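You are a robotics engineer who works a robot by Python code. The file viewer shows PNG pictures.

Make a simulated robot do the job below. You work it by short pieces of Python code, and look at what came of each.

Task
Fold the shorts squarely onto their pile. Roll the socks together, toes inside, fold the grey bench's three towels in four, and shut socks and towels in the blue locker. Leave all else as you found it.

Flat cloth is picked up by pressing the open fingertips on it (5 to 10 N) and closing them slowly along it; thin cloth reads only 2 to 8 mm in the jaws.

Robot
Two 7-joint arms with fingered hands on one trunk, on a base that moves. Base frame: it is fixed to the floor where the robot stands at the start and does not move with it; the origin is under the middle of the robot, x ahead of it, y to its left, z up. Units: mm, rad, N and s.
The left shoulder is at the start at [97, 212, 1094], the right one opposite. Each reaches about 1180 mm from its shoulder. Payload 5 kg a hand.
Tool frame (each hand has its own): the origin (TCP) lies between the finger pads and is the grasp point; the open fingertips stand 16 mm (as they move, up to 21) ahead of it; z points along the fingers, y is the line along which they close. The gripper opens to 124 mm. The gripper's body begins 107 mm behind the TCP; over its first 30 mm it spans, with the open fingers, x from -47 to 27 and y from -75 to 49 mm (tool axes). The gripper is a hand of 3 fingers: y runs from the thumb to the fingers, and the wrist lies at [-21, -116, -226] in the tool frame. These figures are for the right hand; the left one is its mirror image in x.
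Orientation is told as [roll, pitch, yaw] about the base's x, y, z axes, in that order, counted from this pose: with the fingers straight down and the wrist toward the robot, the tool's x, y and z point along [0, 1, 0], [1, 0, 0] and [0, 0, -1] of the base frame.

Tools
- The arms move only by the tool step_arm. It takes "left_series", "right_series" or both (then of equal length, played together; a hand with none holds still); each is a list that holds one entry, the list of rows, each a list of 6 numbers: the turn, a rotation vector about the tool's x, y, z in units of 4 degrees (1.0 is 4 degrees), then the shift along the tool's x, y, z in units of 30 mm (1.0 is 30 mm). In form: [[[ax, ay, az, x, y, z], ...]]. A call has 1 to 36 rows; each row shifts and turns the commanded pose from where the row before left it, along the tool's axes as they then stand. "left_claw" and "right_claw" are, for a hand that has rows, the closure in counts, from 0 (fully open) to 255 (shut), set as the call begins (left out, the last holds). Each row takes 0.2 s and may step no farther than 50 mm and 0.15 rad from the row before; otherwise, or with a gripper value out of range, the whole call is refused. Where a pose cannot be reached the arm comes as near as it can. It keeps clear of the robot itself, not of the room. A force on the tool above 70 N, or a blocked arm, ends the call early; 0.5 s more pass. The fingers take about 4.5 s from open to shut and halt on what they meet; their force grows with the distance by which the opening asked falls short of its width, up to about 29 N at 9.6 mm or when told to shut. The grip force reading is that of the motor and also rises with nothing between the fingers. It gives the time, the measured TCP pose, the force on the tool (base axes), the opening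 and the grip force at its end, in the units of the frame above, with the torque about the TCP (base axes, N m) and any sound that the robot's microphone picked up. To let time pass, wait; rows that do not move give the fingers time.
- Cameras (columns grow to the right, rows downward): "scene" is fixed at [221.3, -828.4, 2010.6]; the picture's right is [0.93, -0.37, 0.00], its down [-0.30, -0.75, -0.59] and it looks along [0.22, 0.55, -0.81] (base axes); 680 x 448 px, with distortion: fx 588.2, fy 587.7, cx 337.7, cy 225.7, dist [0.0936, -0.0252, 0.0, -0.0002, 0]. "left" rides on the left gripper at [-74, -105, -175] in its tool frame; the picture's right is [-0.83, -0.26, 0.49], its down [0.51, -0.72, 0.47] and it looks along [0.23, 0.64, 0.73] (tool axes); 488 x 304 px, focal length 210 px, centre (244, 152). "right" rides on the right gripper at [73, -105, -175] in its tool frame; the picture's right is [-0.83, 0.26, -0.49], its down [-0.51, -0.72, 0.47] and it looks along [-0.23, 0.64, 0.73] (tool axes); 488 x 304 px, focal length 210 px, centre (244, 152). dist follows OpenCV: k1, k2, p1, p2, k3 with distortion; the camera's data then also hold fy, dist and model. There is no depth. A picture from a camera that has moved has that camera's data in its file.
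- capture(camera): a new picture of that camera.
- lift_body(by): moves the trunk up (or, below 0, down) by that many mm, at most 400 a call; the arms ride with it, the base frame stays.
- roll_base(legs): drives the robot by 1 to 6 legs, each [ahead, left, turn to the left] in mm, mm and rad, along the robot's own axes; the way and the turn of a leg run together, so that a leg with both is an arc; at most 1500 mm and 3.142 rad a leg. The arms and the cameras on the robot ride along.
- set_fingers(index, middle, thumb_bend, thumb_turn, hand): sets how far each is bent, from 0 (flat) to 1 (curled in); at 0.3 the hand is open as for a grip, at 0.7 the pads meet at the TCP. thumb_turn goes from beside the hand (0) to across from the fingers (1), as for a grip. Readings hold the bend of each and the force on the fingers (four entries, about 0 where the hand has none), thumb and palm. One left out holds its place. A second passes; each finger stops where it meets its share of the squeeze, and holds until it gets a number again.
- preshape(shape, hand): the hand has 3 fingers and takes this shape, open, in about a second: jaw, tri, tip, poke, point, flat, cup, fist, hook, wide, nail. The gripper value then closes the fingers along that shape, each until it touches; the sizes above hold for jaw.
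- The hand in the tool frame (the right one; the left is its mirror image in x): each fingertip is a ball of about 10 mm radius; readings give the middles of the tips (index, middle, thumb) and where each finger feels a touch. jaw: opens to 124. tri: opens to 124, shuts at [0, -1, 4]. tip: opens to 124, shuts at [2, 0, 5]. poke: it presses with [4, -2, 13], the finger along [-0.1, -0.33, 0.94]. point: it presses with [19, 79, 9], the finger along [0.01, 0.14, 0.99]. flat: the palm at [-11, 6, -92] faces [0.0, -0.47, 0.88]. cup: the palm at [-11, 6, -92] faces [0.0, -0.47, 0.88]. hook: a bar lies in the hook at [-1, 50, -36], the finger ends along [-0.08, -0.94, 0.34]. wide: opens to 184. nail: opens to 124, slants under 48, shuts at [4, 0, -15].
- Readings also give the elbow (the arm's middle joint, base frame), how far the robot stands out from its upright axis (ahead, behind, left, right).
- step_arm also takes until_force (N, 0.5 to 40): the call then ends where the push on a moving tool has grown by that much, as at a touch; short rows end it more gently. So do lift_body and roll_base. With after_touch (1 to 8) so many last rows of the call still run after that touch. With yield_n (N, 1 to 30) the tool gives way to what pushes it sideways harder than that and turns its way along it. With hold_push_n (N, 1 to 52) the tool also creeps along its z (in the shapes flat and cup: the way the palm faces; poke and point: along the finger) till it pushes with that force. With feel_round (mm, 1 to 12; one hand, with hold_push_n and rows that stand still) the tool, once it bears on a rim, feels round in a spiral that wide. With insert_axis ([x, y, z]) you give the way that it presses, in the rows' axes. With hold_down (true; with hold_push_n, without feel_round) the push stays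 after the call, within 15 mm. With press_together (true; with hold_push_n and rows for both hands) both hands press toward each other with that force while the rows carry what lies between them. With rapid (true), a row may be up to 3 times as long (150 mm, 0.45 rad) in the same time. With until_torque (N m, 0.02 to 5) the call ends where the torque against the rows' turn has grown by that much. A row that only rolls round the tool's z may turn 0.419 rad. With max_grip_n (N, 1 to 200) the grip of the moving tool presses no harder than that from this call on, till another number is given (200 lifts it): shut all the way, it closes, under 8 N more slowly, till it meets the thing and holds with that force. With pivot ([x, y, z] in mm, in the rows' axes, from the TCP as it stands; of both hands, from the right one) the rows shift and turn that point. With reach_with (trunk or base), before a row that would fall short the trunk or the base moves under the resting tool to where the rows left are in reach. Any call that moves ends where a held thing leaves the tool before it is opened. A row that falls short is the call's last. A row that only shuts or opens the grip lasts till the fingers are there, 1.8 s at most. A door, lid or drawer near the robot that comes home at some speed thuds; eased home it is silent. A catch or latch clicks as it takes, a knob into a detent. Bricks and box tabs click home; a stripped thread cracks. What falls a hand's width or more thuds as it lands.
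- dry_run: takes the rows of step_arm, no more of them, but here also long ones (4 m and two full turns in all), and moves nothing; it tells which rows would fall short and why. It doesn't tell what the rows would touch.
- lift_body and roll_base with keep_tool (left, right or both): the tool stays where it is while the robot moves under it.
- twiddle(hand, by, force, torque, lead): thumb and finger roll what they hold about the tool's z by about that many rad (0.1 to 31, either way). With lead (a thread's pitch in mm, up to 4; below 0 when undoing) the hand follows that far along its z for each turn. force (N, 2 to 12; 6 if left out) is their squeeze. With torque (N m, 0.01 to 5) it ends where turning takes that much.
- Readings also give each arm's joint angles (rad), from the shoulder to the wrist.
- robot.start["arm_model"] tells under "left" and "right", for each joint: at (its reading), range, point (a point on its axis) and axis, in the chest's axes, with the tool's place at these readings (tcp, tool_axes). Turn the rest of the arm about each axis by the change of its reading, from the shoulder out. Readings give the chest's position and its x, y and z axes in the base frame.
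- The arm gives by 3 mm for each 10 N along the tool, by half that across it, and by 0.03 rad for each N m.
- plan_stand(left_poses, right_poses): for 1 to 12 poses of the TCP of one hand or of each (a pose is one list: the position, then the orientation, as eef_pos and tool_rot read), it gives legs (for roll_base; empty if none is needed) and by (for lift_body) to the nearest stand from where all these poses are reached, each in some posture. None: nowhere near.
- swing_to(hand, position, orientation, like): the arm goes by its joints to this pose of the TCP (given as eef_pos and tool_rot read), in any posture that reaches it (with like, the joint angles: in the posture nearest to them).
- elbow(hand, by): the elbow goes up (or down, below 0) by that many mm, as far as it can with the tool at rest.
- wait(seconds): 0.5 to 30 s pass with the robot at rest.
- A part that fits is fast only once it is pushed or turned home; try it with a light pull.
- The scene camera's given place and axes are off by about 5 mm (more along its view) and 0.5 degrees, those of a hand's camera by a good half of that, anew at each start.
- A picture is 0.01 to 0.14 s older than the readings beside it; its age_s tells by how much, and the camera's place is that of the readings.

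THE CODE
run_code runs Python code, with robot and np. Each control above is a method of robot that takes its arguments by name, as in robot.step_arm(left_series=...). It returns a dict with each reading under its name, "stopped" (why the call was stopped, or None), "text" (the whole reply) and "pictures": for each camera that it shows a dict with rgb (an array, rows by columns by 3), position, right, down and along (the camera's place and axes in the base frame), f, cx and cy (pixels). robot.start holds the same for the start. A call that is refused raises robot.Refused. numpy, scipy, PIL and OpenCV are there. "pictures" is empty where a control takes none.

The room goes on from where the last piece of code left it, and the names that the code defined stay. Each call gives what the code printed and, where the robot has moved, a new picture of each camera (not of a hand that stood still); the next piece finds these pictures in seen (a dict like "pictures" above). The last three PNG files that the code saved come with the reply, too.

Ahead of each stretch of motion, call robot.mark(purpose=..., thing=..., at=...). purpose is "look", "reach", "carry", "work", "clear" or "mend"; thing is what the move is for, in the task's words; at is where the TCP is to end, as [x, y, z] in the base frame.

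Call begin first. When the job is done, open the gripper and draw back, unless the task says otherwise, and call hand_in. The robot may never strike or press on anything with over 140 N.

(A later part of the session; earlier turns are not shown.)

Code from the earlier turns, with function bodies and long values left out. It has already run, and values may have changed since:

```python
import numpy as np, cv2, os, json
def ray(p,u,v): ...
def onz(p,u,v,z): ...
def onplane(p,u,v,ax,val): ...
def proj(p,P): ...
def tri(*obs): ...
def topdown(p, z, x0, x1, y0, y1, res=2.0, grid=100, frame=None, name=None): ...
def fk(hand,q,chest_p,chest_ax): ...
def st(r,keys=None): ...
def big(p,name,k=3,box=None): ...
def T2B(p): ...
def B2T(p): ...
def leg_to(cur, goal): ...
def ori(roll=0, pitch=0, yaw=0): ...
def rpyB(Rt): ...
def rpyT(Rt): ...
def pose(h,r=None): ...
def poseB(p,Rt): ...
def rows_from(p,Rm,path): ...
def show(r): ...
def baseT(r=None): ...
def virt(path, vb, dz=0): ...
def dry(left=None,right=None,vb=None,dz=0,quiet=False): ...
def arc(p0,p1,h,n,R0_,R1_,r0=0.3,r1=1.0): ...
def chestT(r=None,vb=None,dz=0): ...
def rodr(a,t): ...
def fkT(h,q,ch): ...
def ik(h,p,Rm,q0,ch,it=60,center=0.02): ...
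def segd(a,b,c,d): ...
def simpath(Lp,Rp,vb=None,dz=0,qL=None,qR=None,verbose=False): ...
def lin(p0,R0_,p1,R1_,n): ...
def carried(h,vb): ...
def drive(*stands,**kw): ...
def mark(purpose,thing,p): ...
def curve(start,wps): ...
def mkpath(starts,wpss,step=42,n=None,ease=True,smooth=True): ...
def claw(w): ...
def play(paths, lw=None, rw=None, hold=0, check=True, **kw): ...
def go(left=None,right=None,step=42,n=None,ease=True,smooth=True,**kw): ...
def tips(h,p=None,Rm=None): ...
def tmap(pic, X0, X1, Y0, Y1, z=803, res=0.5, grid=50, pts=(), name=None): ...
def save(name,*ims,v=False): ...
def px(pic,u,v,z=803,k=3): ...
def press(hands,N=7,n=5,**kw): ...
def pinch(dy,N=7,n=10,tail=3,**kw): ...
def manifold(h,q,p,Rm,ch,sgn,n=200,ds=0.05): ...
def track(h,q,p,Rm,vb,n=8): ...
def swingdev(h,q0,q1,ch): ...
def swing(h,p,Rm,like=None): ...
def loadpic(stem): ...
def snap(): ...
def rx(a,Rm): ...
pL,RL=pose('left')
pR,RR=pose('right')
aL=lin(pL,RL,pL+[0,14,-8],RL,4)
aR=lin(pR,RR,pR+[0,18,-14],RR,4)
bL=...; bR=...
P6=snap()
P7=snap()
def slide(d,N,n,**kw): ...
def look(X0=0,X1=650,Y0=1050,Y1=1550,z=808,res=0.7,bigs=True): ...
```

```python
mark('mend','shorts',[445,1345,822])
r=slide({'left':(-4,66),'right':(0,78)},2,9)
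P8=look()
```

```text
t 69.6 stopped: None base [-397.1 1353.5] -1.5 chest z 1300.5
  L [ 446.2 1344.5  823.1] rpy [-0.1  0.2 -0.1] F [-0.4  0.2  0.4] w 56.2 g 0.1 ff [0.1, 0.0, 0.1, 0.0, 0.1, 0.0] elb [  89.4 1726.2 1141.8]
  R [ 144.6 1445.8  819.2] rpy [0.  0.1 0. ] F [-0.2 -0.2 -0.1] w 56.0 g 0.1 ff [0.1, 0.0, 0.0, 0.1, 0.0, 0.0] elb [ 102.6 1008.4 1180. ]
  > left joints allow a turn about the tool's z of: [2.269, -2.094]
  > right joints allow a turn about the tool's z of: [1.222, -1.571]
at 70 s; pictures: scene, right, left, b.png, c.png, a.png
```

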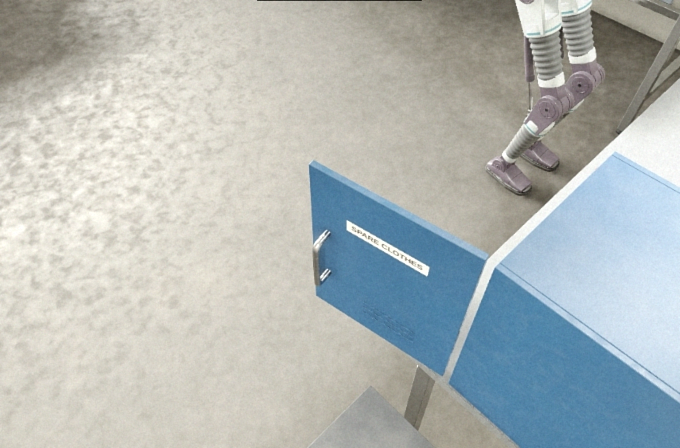

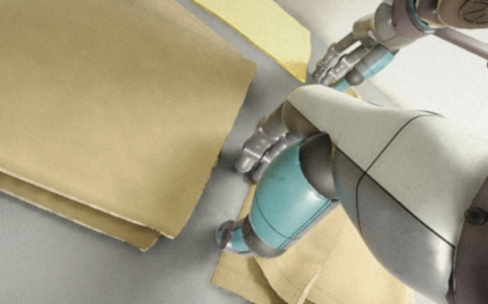

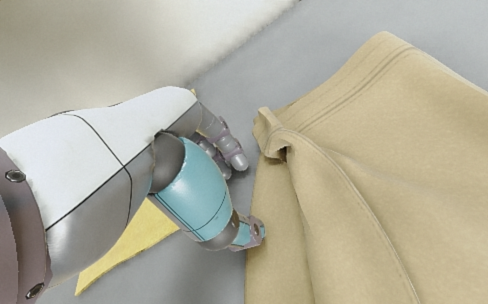

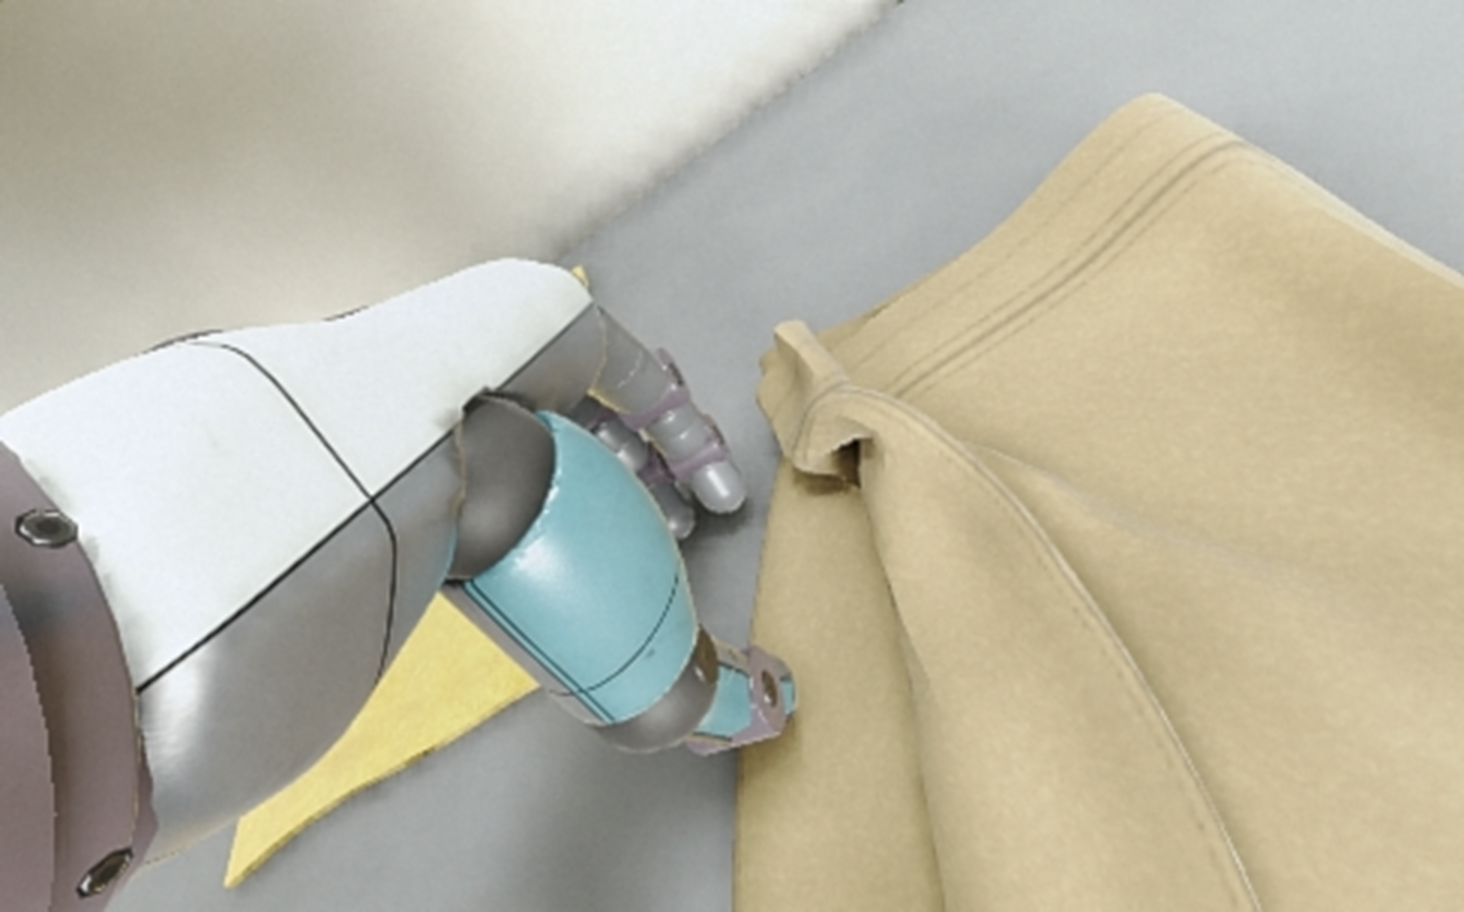

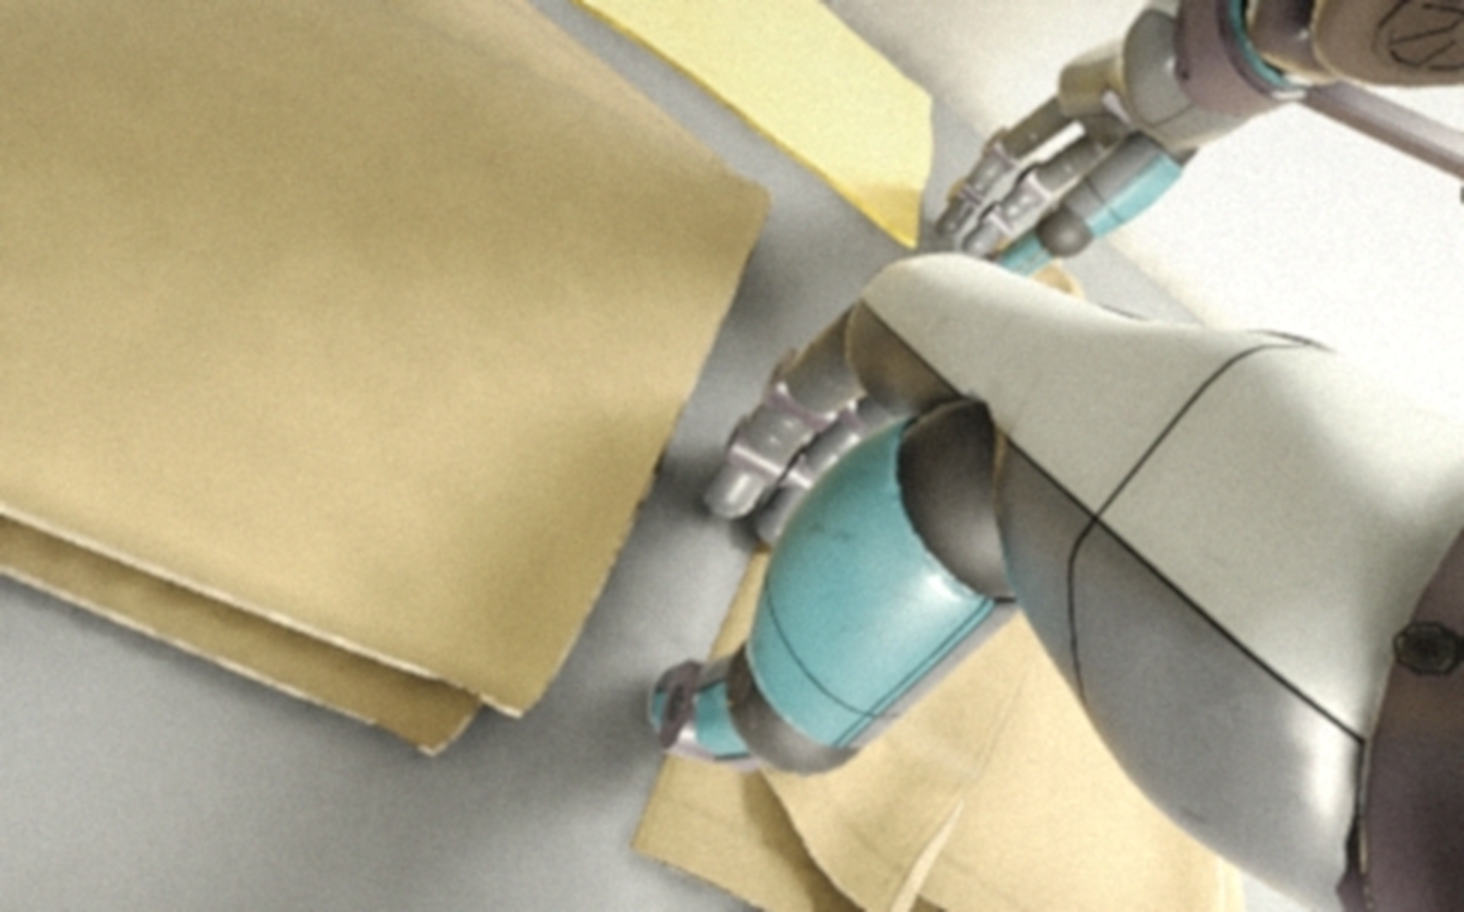

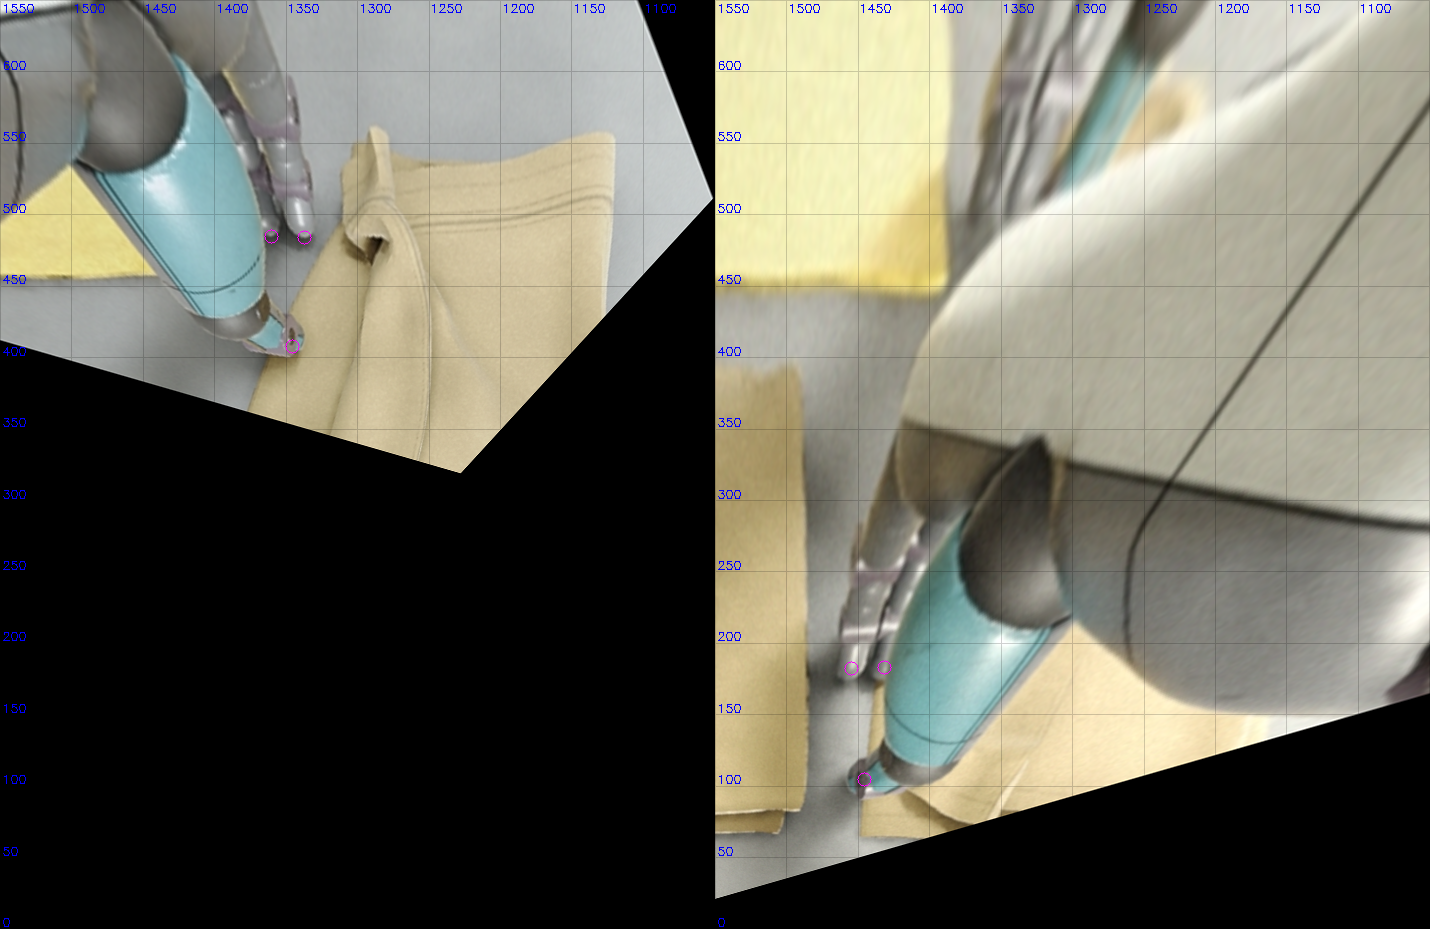

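```python
mark('mend','shorts',[435,1375,823])
r=go(left=[([440,1320,858],ori()),([428,1250,855],ori()),([425,1232,823],ori())],right=[([148,1420,858],ori()),([148,1305,855],ori()),([148,1285,823],ori())],lw=80,rw=80,step=30)
r=go(left=[([440,1378,822.5],ori())],right=[([160,1456,822.5],ori())],step=14)
P8=look()
```

```text
t 72.9 stopped: None base [-397.1 1353.4] -1.5 chest z 1301.1
  L [ 424.7 1231.7  823.2] rpy [ 0.   0.  -0.1] F [0.  0.6 2.8] w 80.2 g 0.1 ff [0.0, 0.0, 0.0, 0.0, 0.0, 0.0] elb [ 110.  1639.8 1132.2]
  R [ 148.3 1284.1  823.4] rpy [0.  0.1 0.1] F [ 0.2  0.2 -0.1] w 78.0 g 0.1 ff [0.0, 0.0, 0.0, 0.0, 0.1, 0.1] elb [  32.7  852.4 1216. ]
  > left joints allow a turn about the tool's z of: [2.269, -1.745]
  > right joints allow a turn about the tool's z of: [1.222, -1.222]
t 76.2 stopped: None base [-397.1 1353.4] -1.5 chest z 1300.8
  L [ 439.6 1377.4  822.2] rpy [ 0.  -0.2 -0.3] F [-0.2 -1.3  3.9] w 80.0 g 0.1 ff [0.1, 0.0, 0.1, 0.0, 0.0, 0.0] elb [  77.5 1754.9 1143.1]
  R [ 160.3 1456.4  822.4] rpy [0. 0. 0.] F [-0.4 -0.7  0.3] w 79.2 g 0.0 ff [0.0, 0.1, 0.0, 0.0, 0.0, 0.1] elb [ 105.  1016.1 1179.1]
  > left joints allow a turn about the tool's z of: [2.443, -2.269]
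  > right joints allow a turn about the tool's z of: [1.047, -1.571]
at 76 s; pictures: scene, right, left, b.png, c.png, a.png
```

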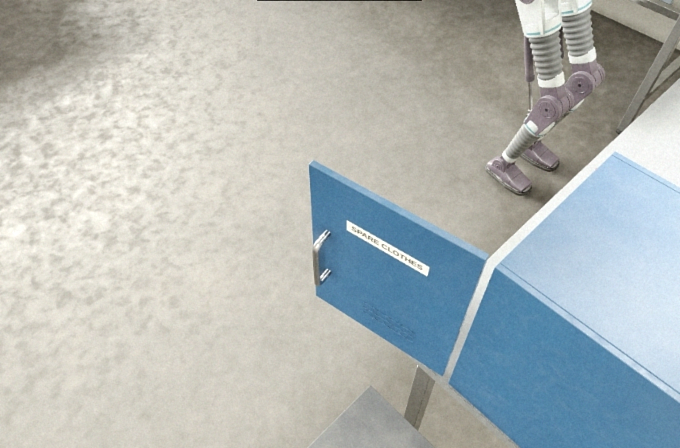

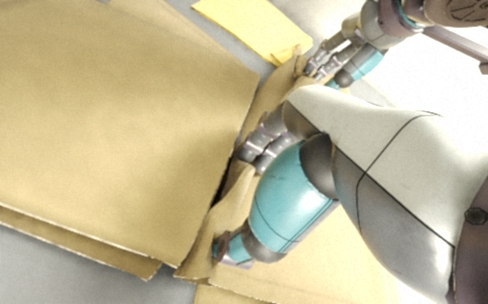

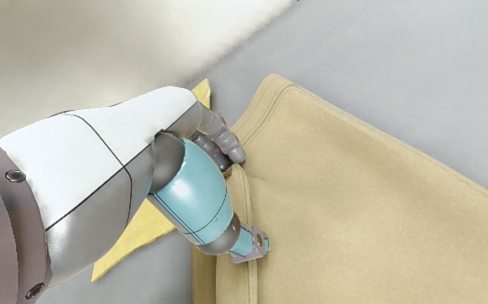

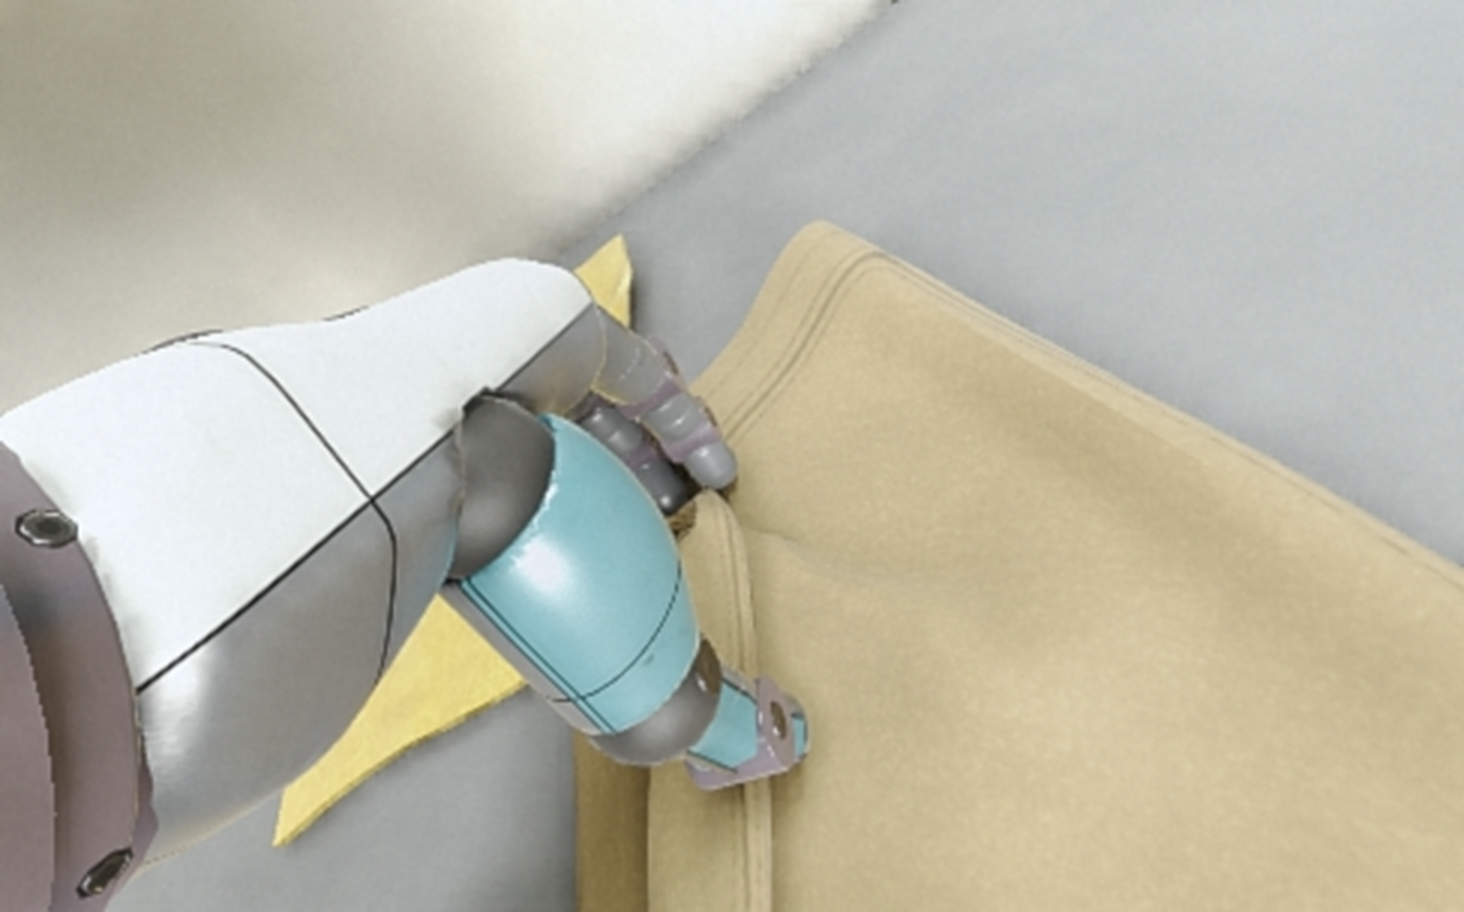

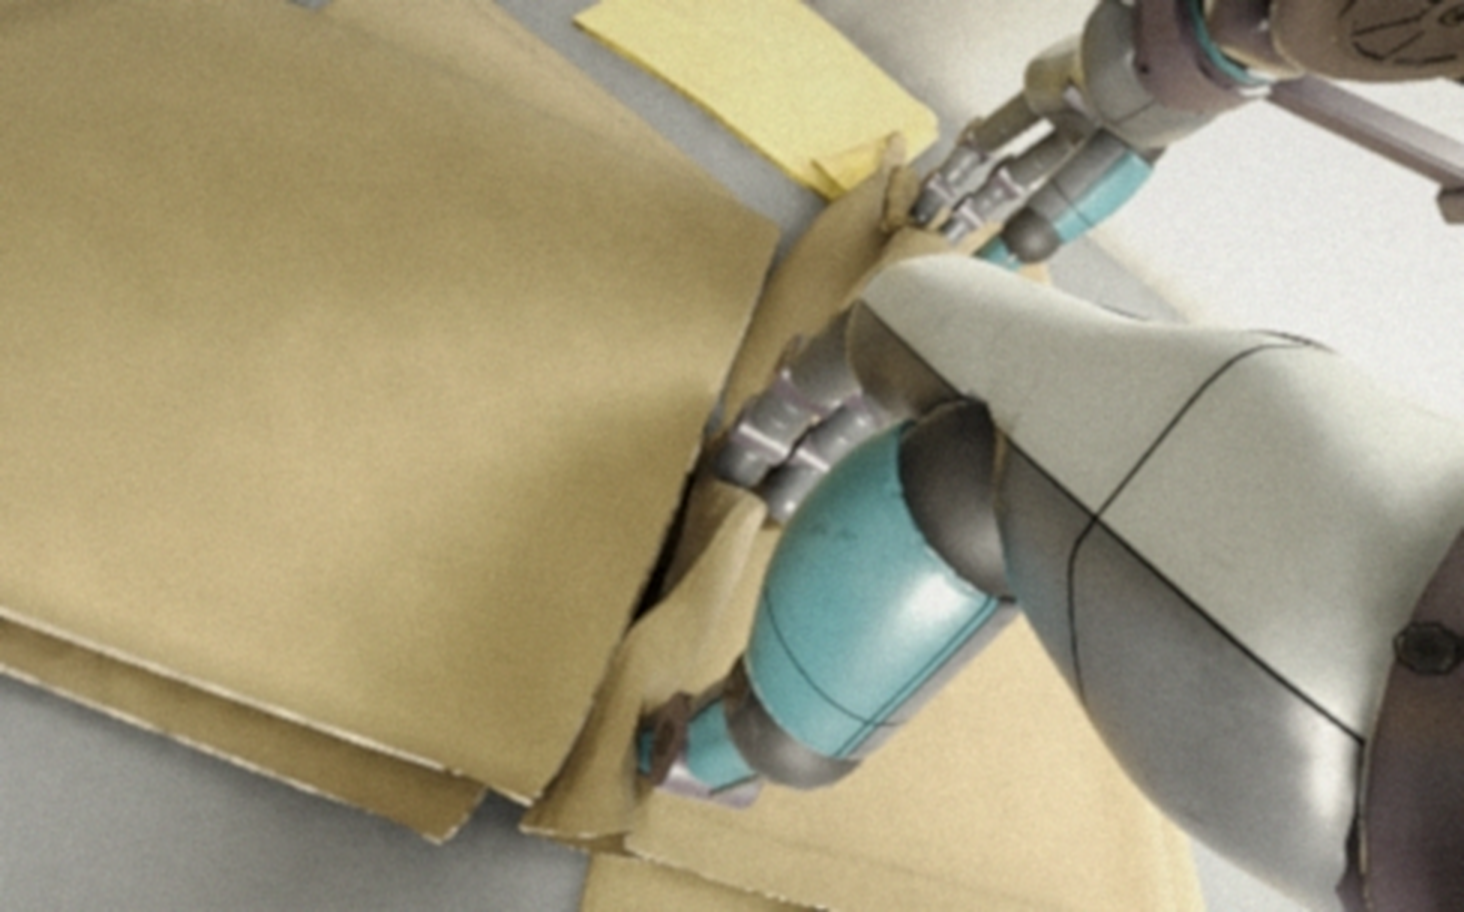

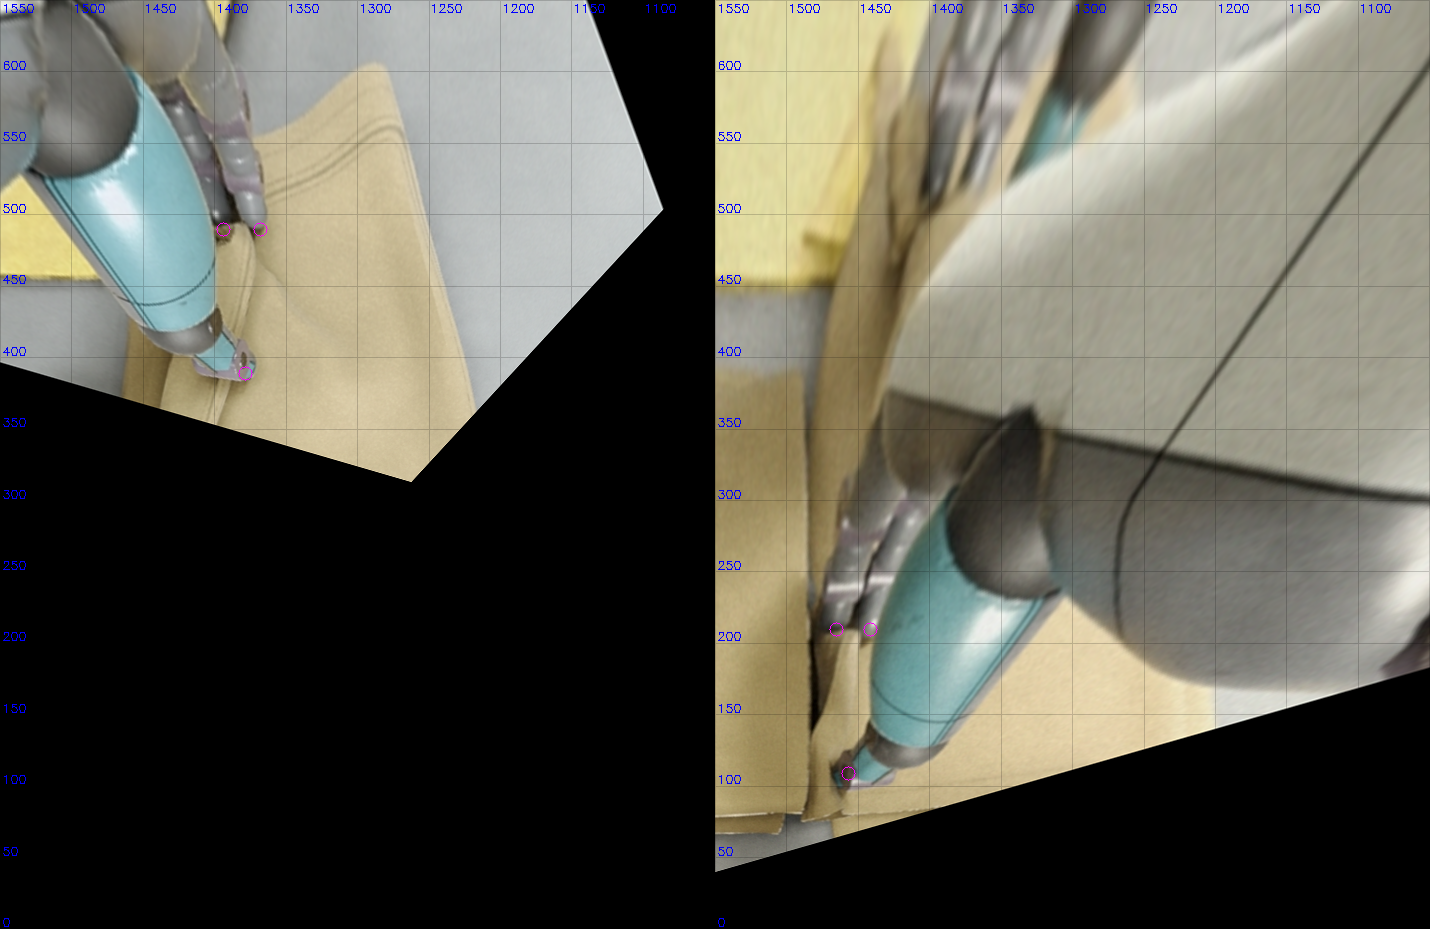

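```python
mark('mend','shorts',[425,1232,822])
r=go(right=[([160,1456,819],ori())],n=2,ease=False)
r=go(left=[([428,1232,822],ori())],right=[([150,1412,819],ori())],step=16)
r=go(left=[([428,1240,850],ori()),([430,1290,915],ori())],right=[([150,1415,850],ori()),([135,1330,930],ori())],step=35)
P9=look()
```

```text
t 76.8 stopped: None base [-397.1 1353.4] -1.5 chest z 1300.9
  L [ 439.5 1377.9  822.6] rpy [ 0.  -0.1 -0.2] F [-0.5 -1.   3.8] w 80.0 g 0.0 ff [0.1, 0.0, 0.1, 0.0, 0.1, 0.0] elb [  77.5 1754.9 1143.1]
  R [ 159.7 1456.4  819.8] rpy [0. 0. 0.] F [-0.  -0.6  2.7] w 79.8 g 0.0 ff [0.0, 0.0, 0.1, 0.0, 0.1, 0.1] elb [ 104.1 1016.4 1177.1]
  > right joints allow a turn about the tool's z of: [1.222, -1.571]
t 79.5 stopped: None base [-397.1 1353.4] -1.5 chest z 1300.8
  L [ 427.9 1234.1  821.9] rpy [ 0.4 -0.3  0.4] F [-2.   2.5  4.1] w 80.0 g 0.1 ff [0.0, 0.0, 0.0, 0.0, 0.1, 0.1] elb [ 110.4 1638.4 1132.2]
  R [ 151.8 1412.6  819.4] rpy [ 0.1 -0.3  0. ] F [ 2.3 -0.2  4.1] w 80.4 g 0.0 ff [0.0, 0.0, 0.0, 0.0, 0.0, 0.0] elb [  91.7  974.  1183.2]
  > left joints allow a turn about the tool's z of: [2.094, -1.222]
  > right joints allow a turn about the tool's z of: [1.047, -1.571]
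t 81.4 stopped: None base [-397.1 1353.4] -1.5 chest z 1299.8
  L [ 431.1 1289.6  914.2] rpy [-0.4  0.3 -0.1] F [-0.1  0.4  0.5] w 80.4 g 0.1 ff [0.0, 0.0, 0.1, 0.0, 0.0, 0.0] elb [ 109.1 1702.9 1177.8]
  R [ 134.1 1329.5  928.8] rpy [0.2 0.6 0. ] F [-0.1 -0.2  0.1] w 80.0 g 0.1 ff [0.0, 0.0, 0.1, 0.0, 0.0, 0.0] elb [  57.8  878.8 1259.9]
  > left joints allow a turn about the tool's z of: [2.618, -2.269]
  > right joints allow a turn about the tool's z of: [1.047, -1.222]
at 81 s; pictures: scene, right, left, b.png, c.png, a.png
```

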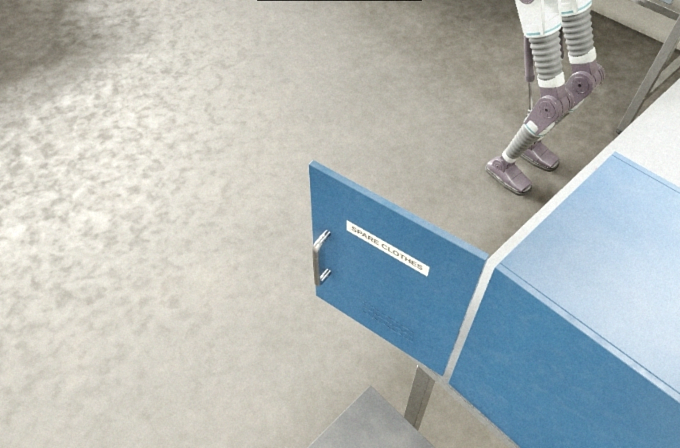

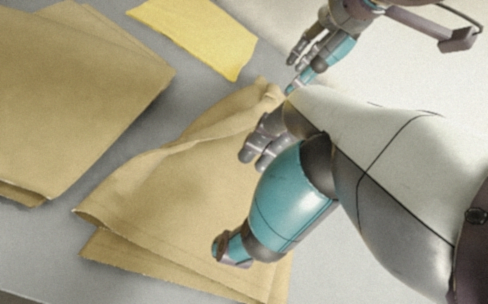

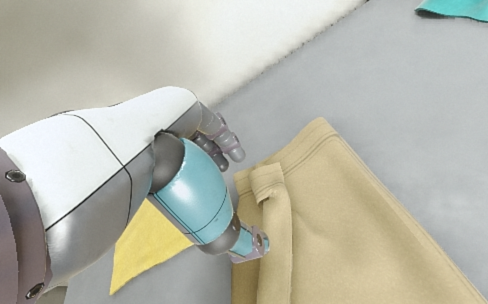

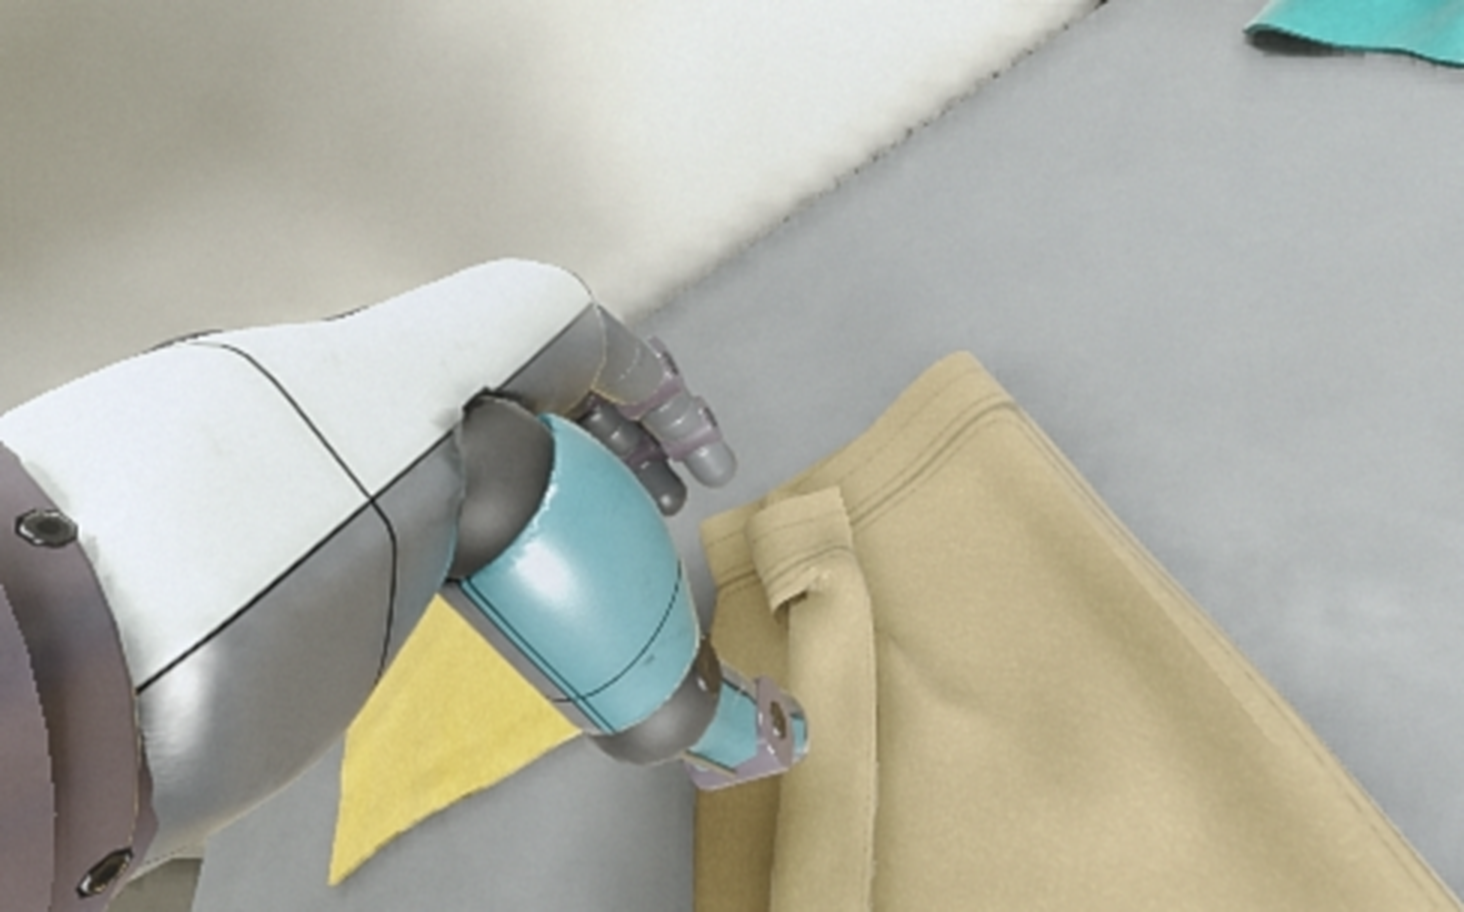

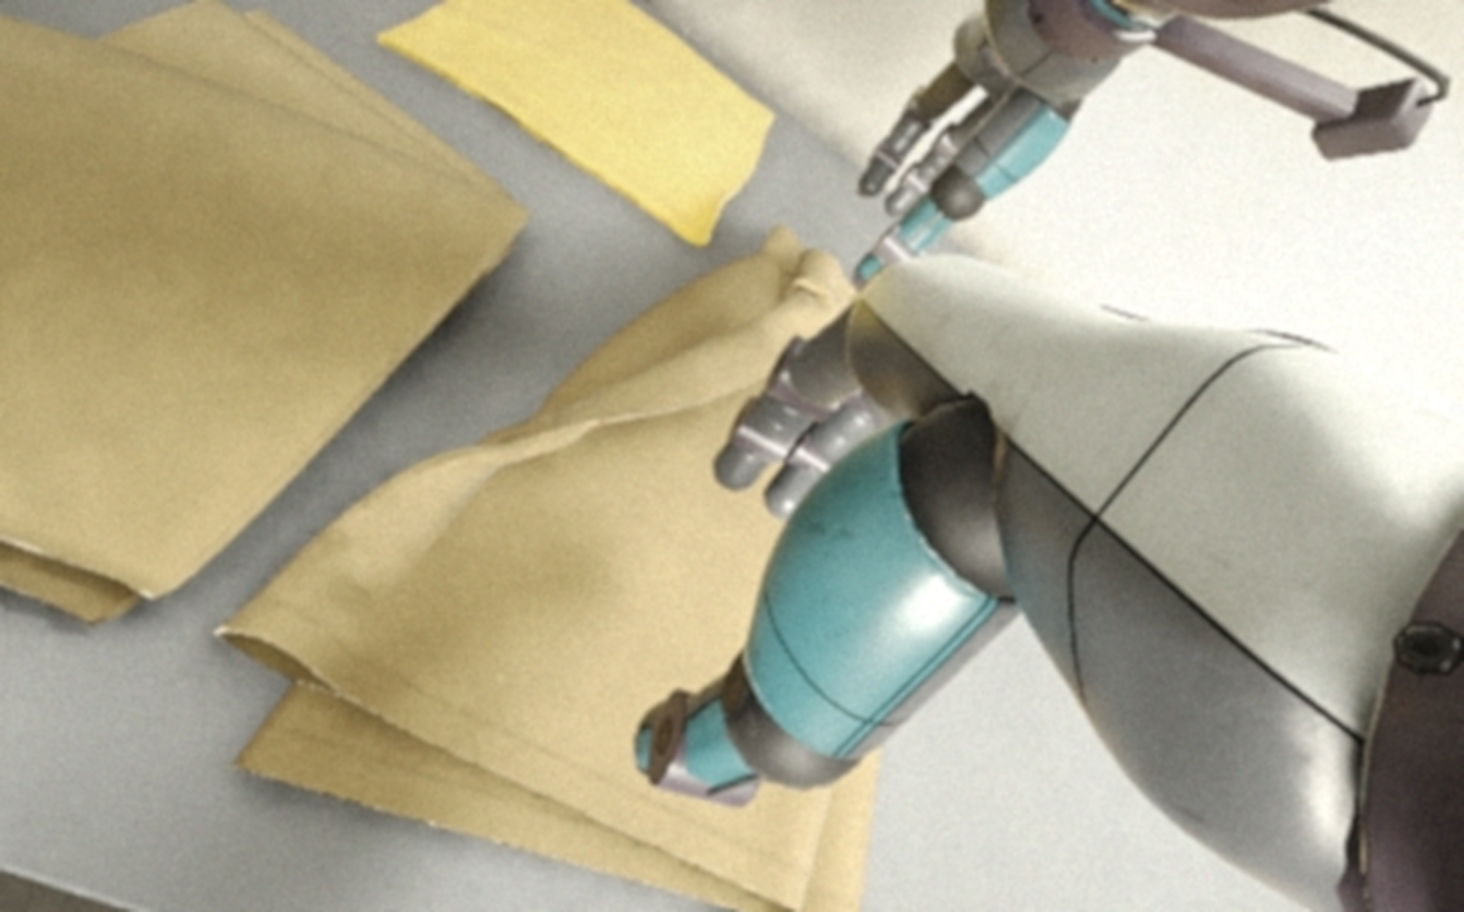

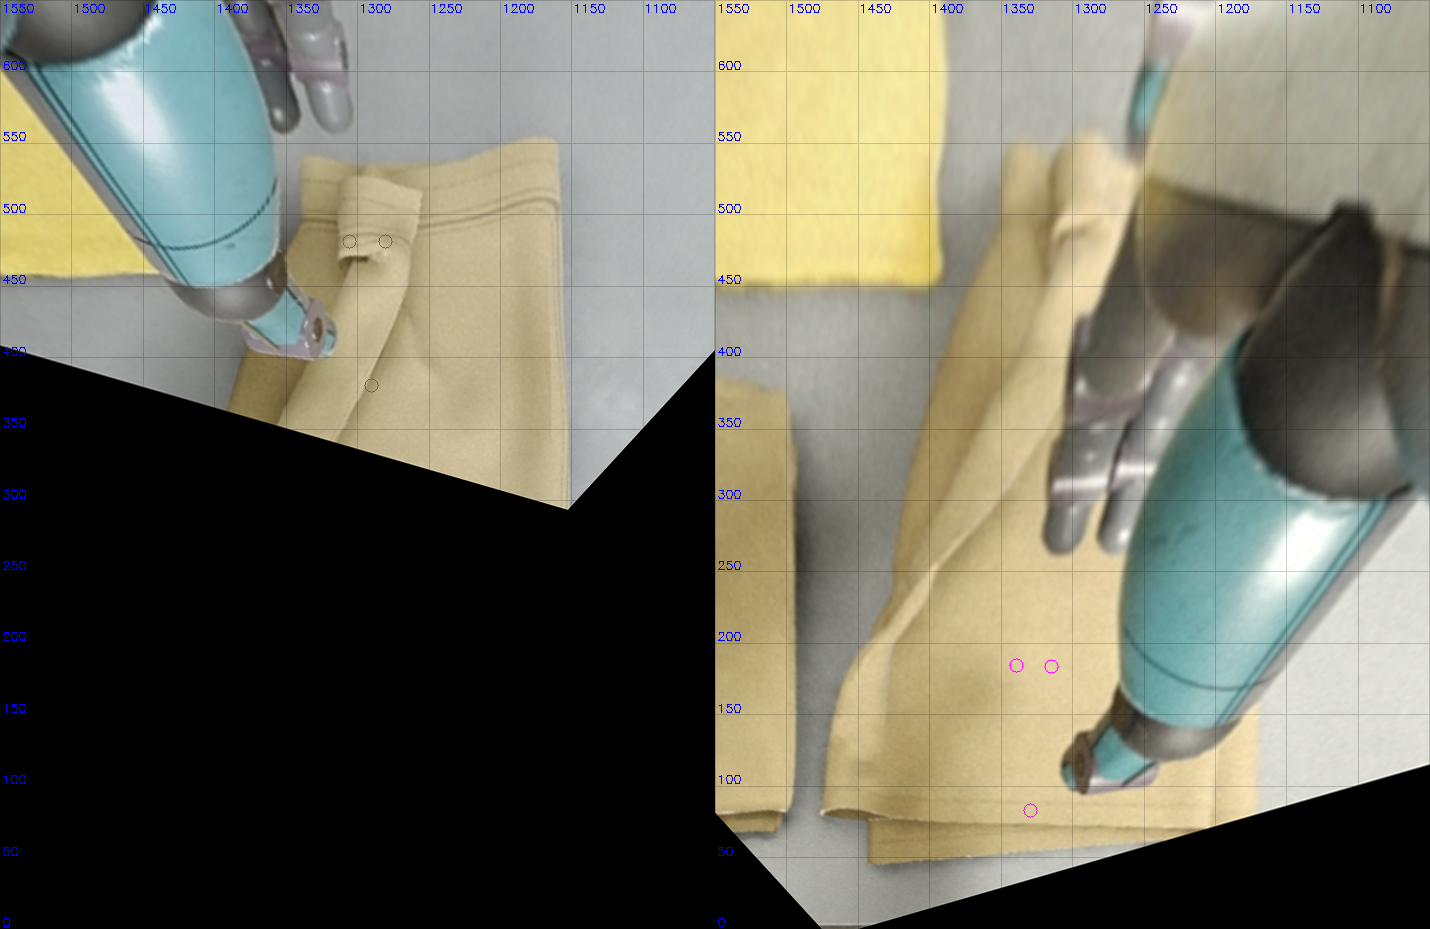

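```python
Lp=[([330,1340,900],ori(0,0,-15)),([215,1368,870],ori(0,0,-22)),([212,1371,827],ori(0,0,-22))]
Rp=[([110,1260,900],ori(0,0,10)),([105,1232,860],ori(0,0,18)),([105,1232,826],ori(0,0,18))]
a,b=mkpath([pose('left'),pose('right')],[Lp,Rp]);print(simpath(a,b))
mark('mend','shorts',[212,1371,827])
r=go(left=Lp,right=Rp,lw=30,rw=45,step=30)
r=press(['right'],6,5,hold_down=True)
P9=look()
```

```text
({'left': np.float64(0.0), 'right': np.float64(0.0)}, 175)
t 85.1 stopped: None base [-397.1 1353.4] -1.5 chest z 1300.3
  L [ 212.8 1371.   826.9] rpy [ -0.1   0.  -22.2] F [-0.1  0.1  0.3] w 31.2 g 0.0 ff [0.0, 0.0, 0.0, 0.1, 0.0, 0.1] elb [  11.  1855.8 1140.9]
  R [ 106.3 1231.6  826.5] rpy [-0.2  0.1 18.2] F [-0.1  0.3  0.1] w 46.8 g 0.1 ff [0.0, 0.0, 0.0, 0.0, 0.0, 0.1] elb [ -39.3  772.8 1232. ]
  > left joints allow a turn about the tool's z of: [0.873, -1.92]
  > right joints allow a turn about the tool's z of: [1.222, -0.873]
t 86.6 stopped: None base [-397.1 1353.4] -1.5 chest z 1300.5
  L [ 212.5 1371.1  826.8] rpy [ -0.1   0.  -22.2] F [0.  0.1 0.3] w 31.2 g 0.1 ff [0.0, 0.2, 0.0, 0.0, 0.0, 0.0] elb [  11.2 1856.  1140.1]
  R [ 106.3 1231.4  819.2] rpy [-0.2  0.1 18.2] F [-0.1 -0.4  6.3] w 44.8 g 0.0 ff [0.0, 0.0, 0.1, 0.0, 0.1, 0.0] elb [ -38.4  774.8 1227.2]
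  > right joints allow a turn about the tool's z of: [1.222, -0.873]
at 87 s; pictures: scene, right, left, b.png, c.png, a.png
```

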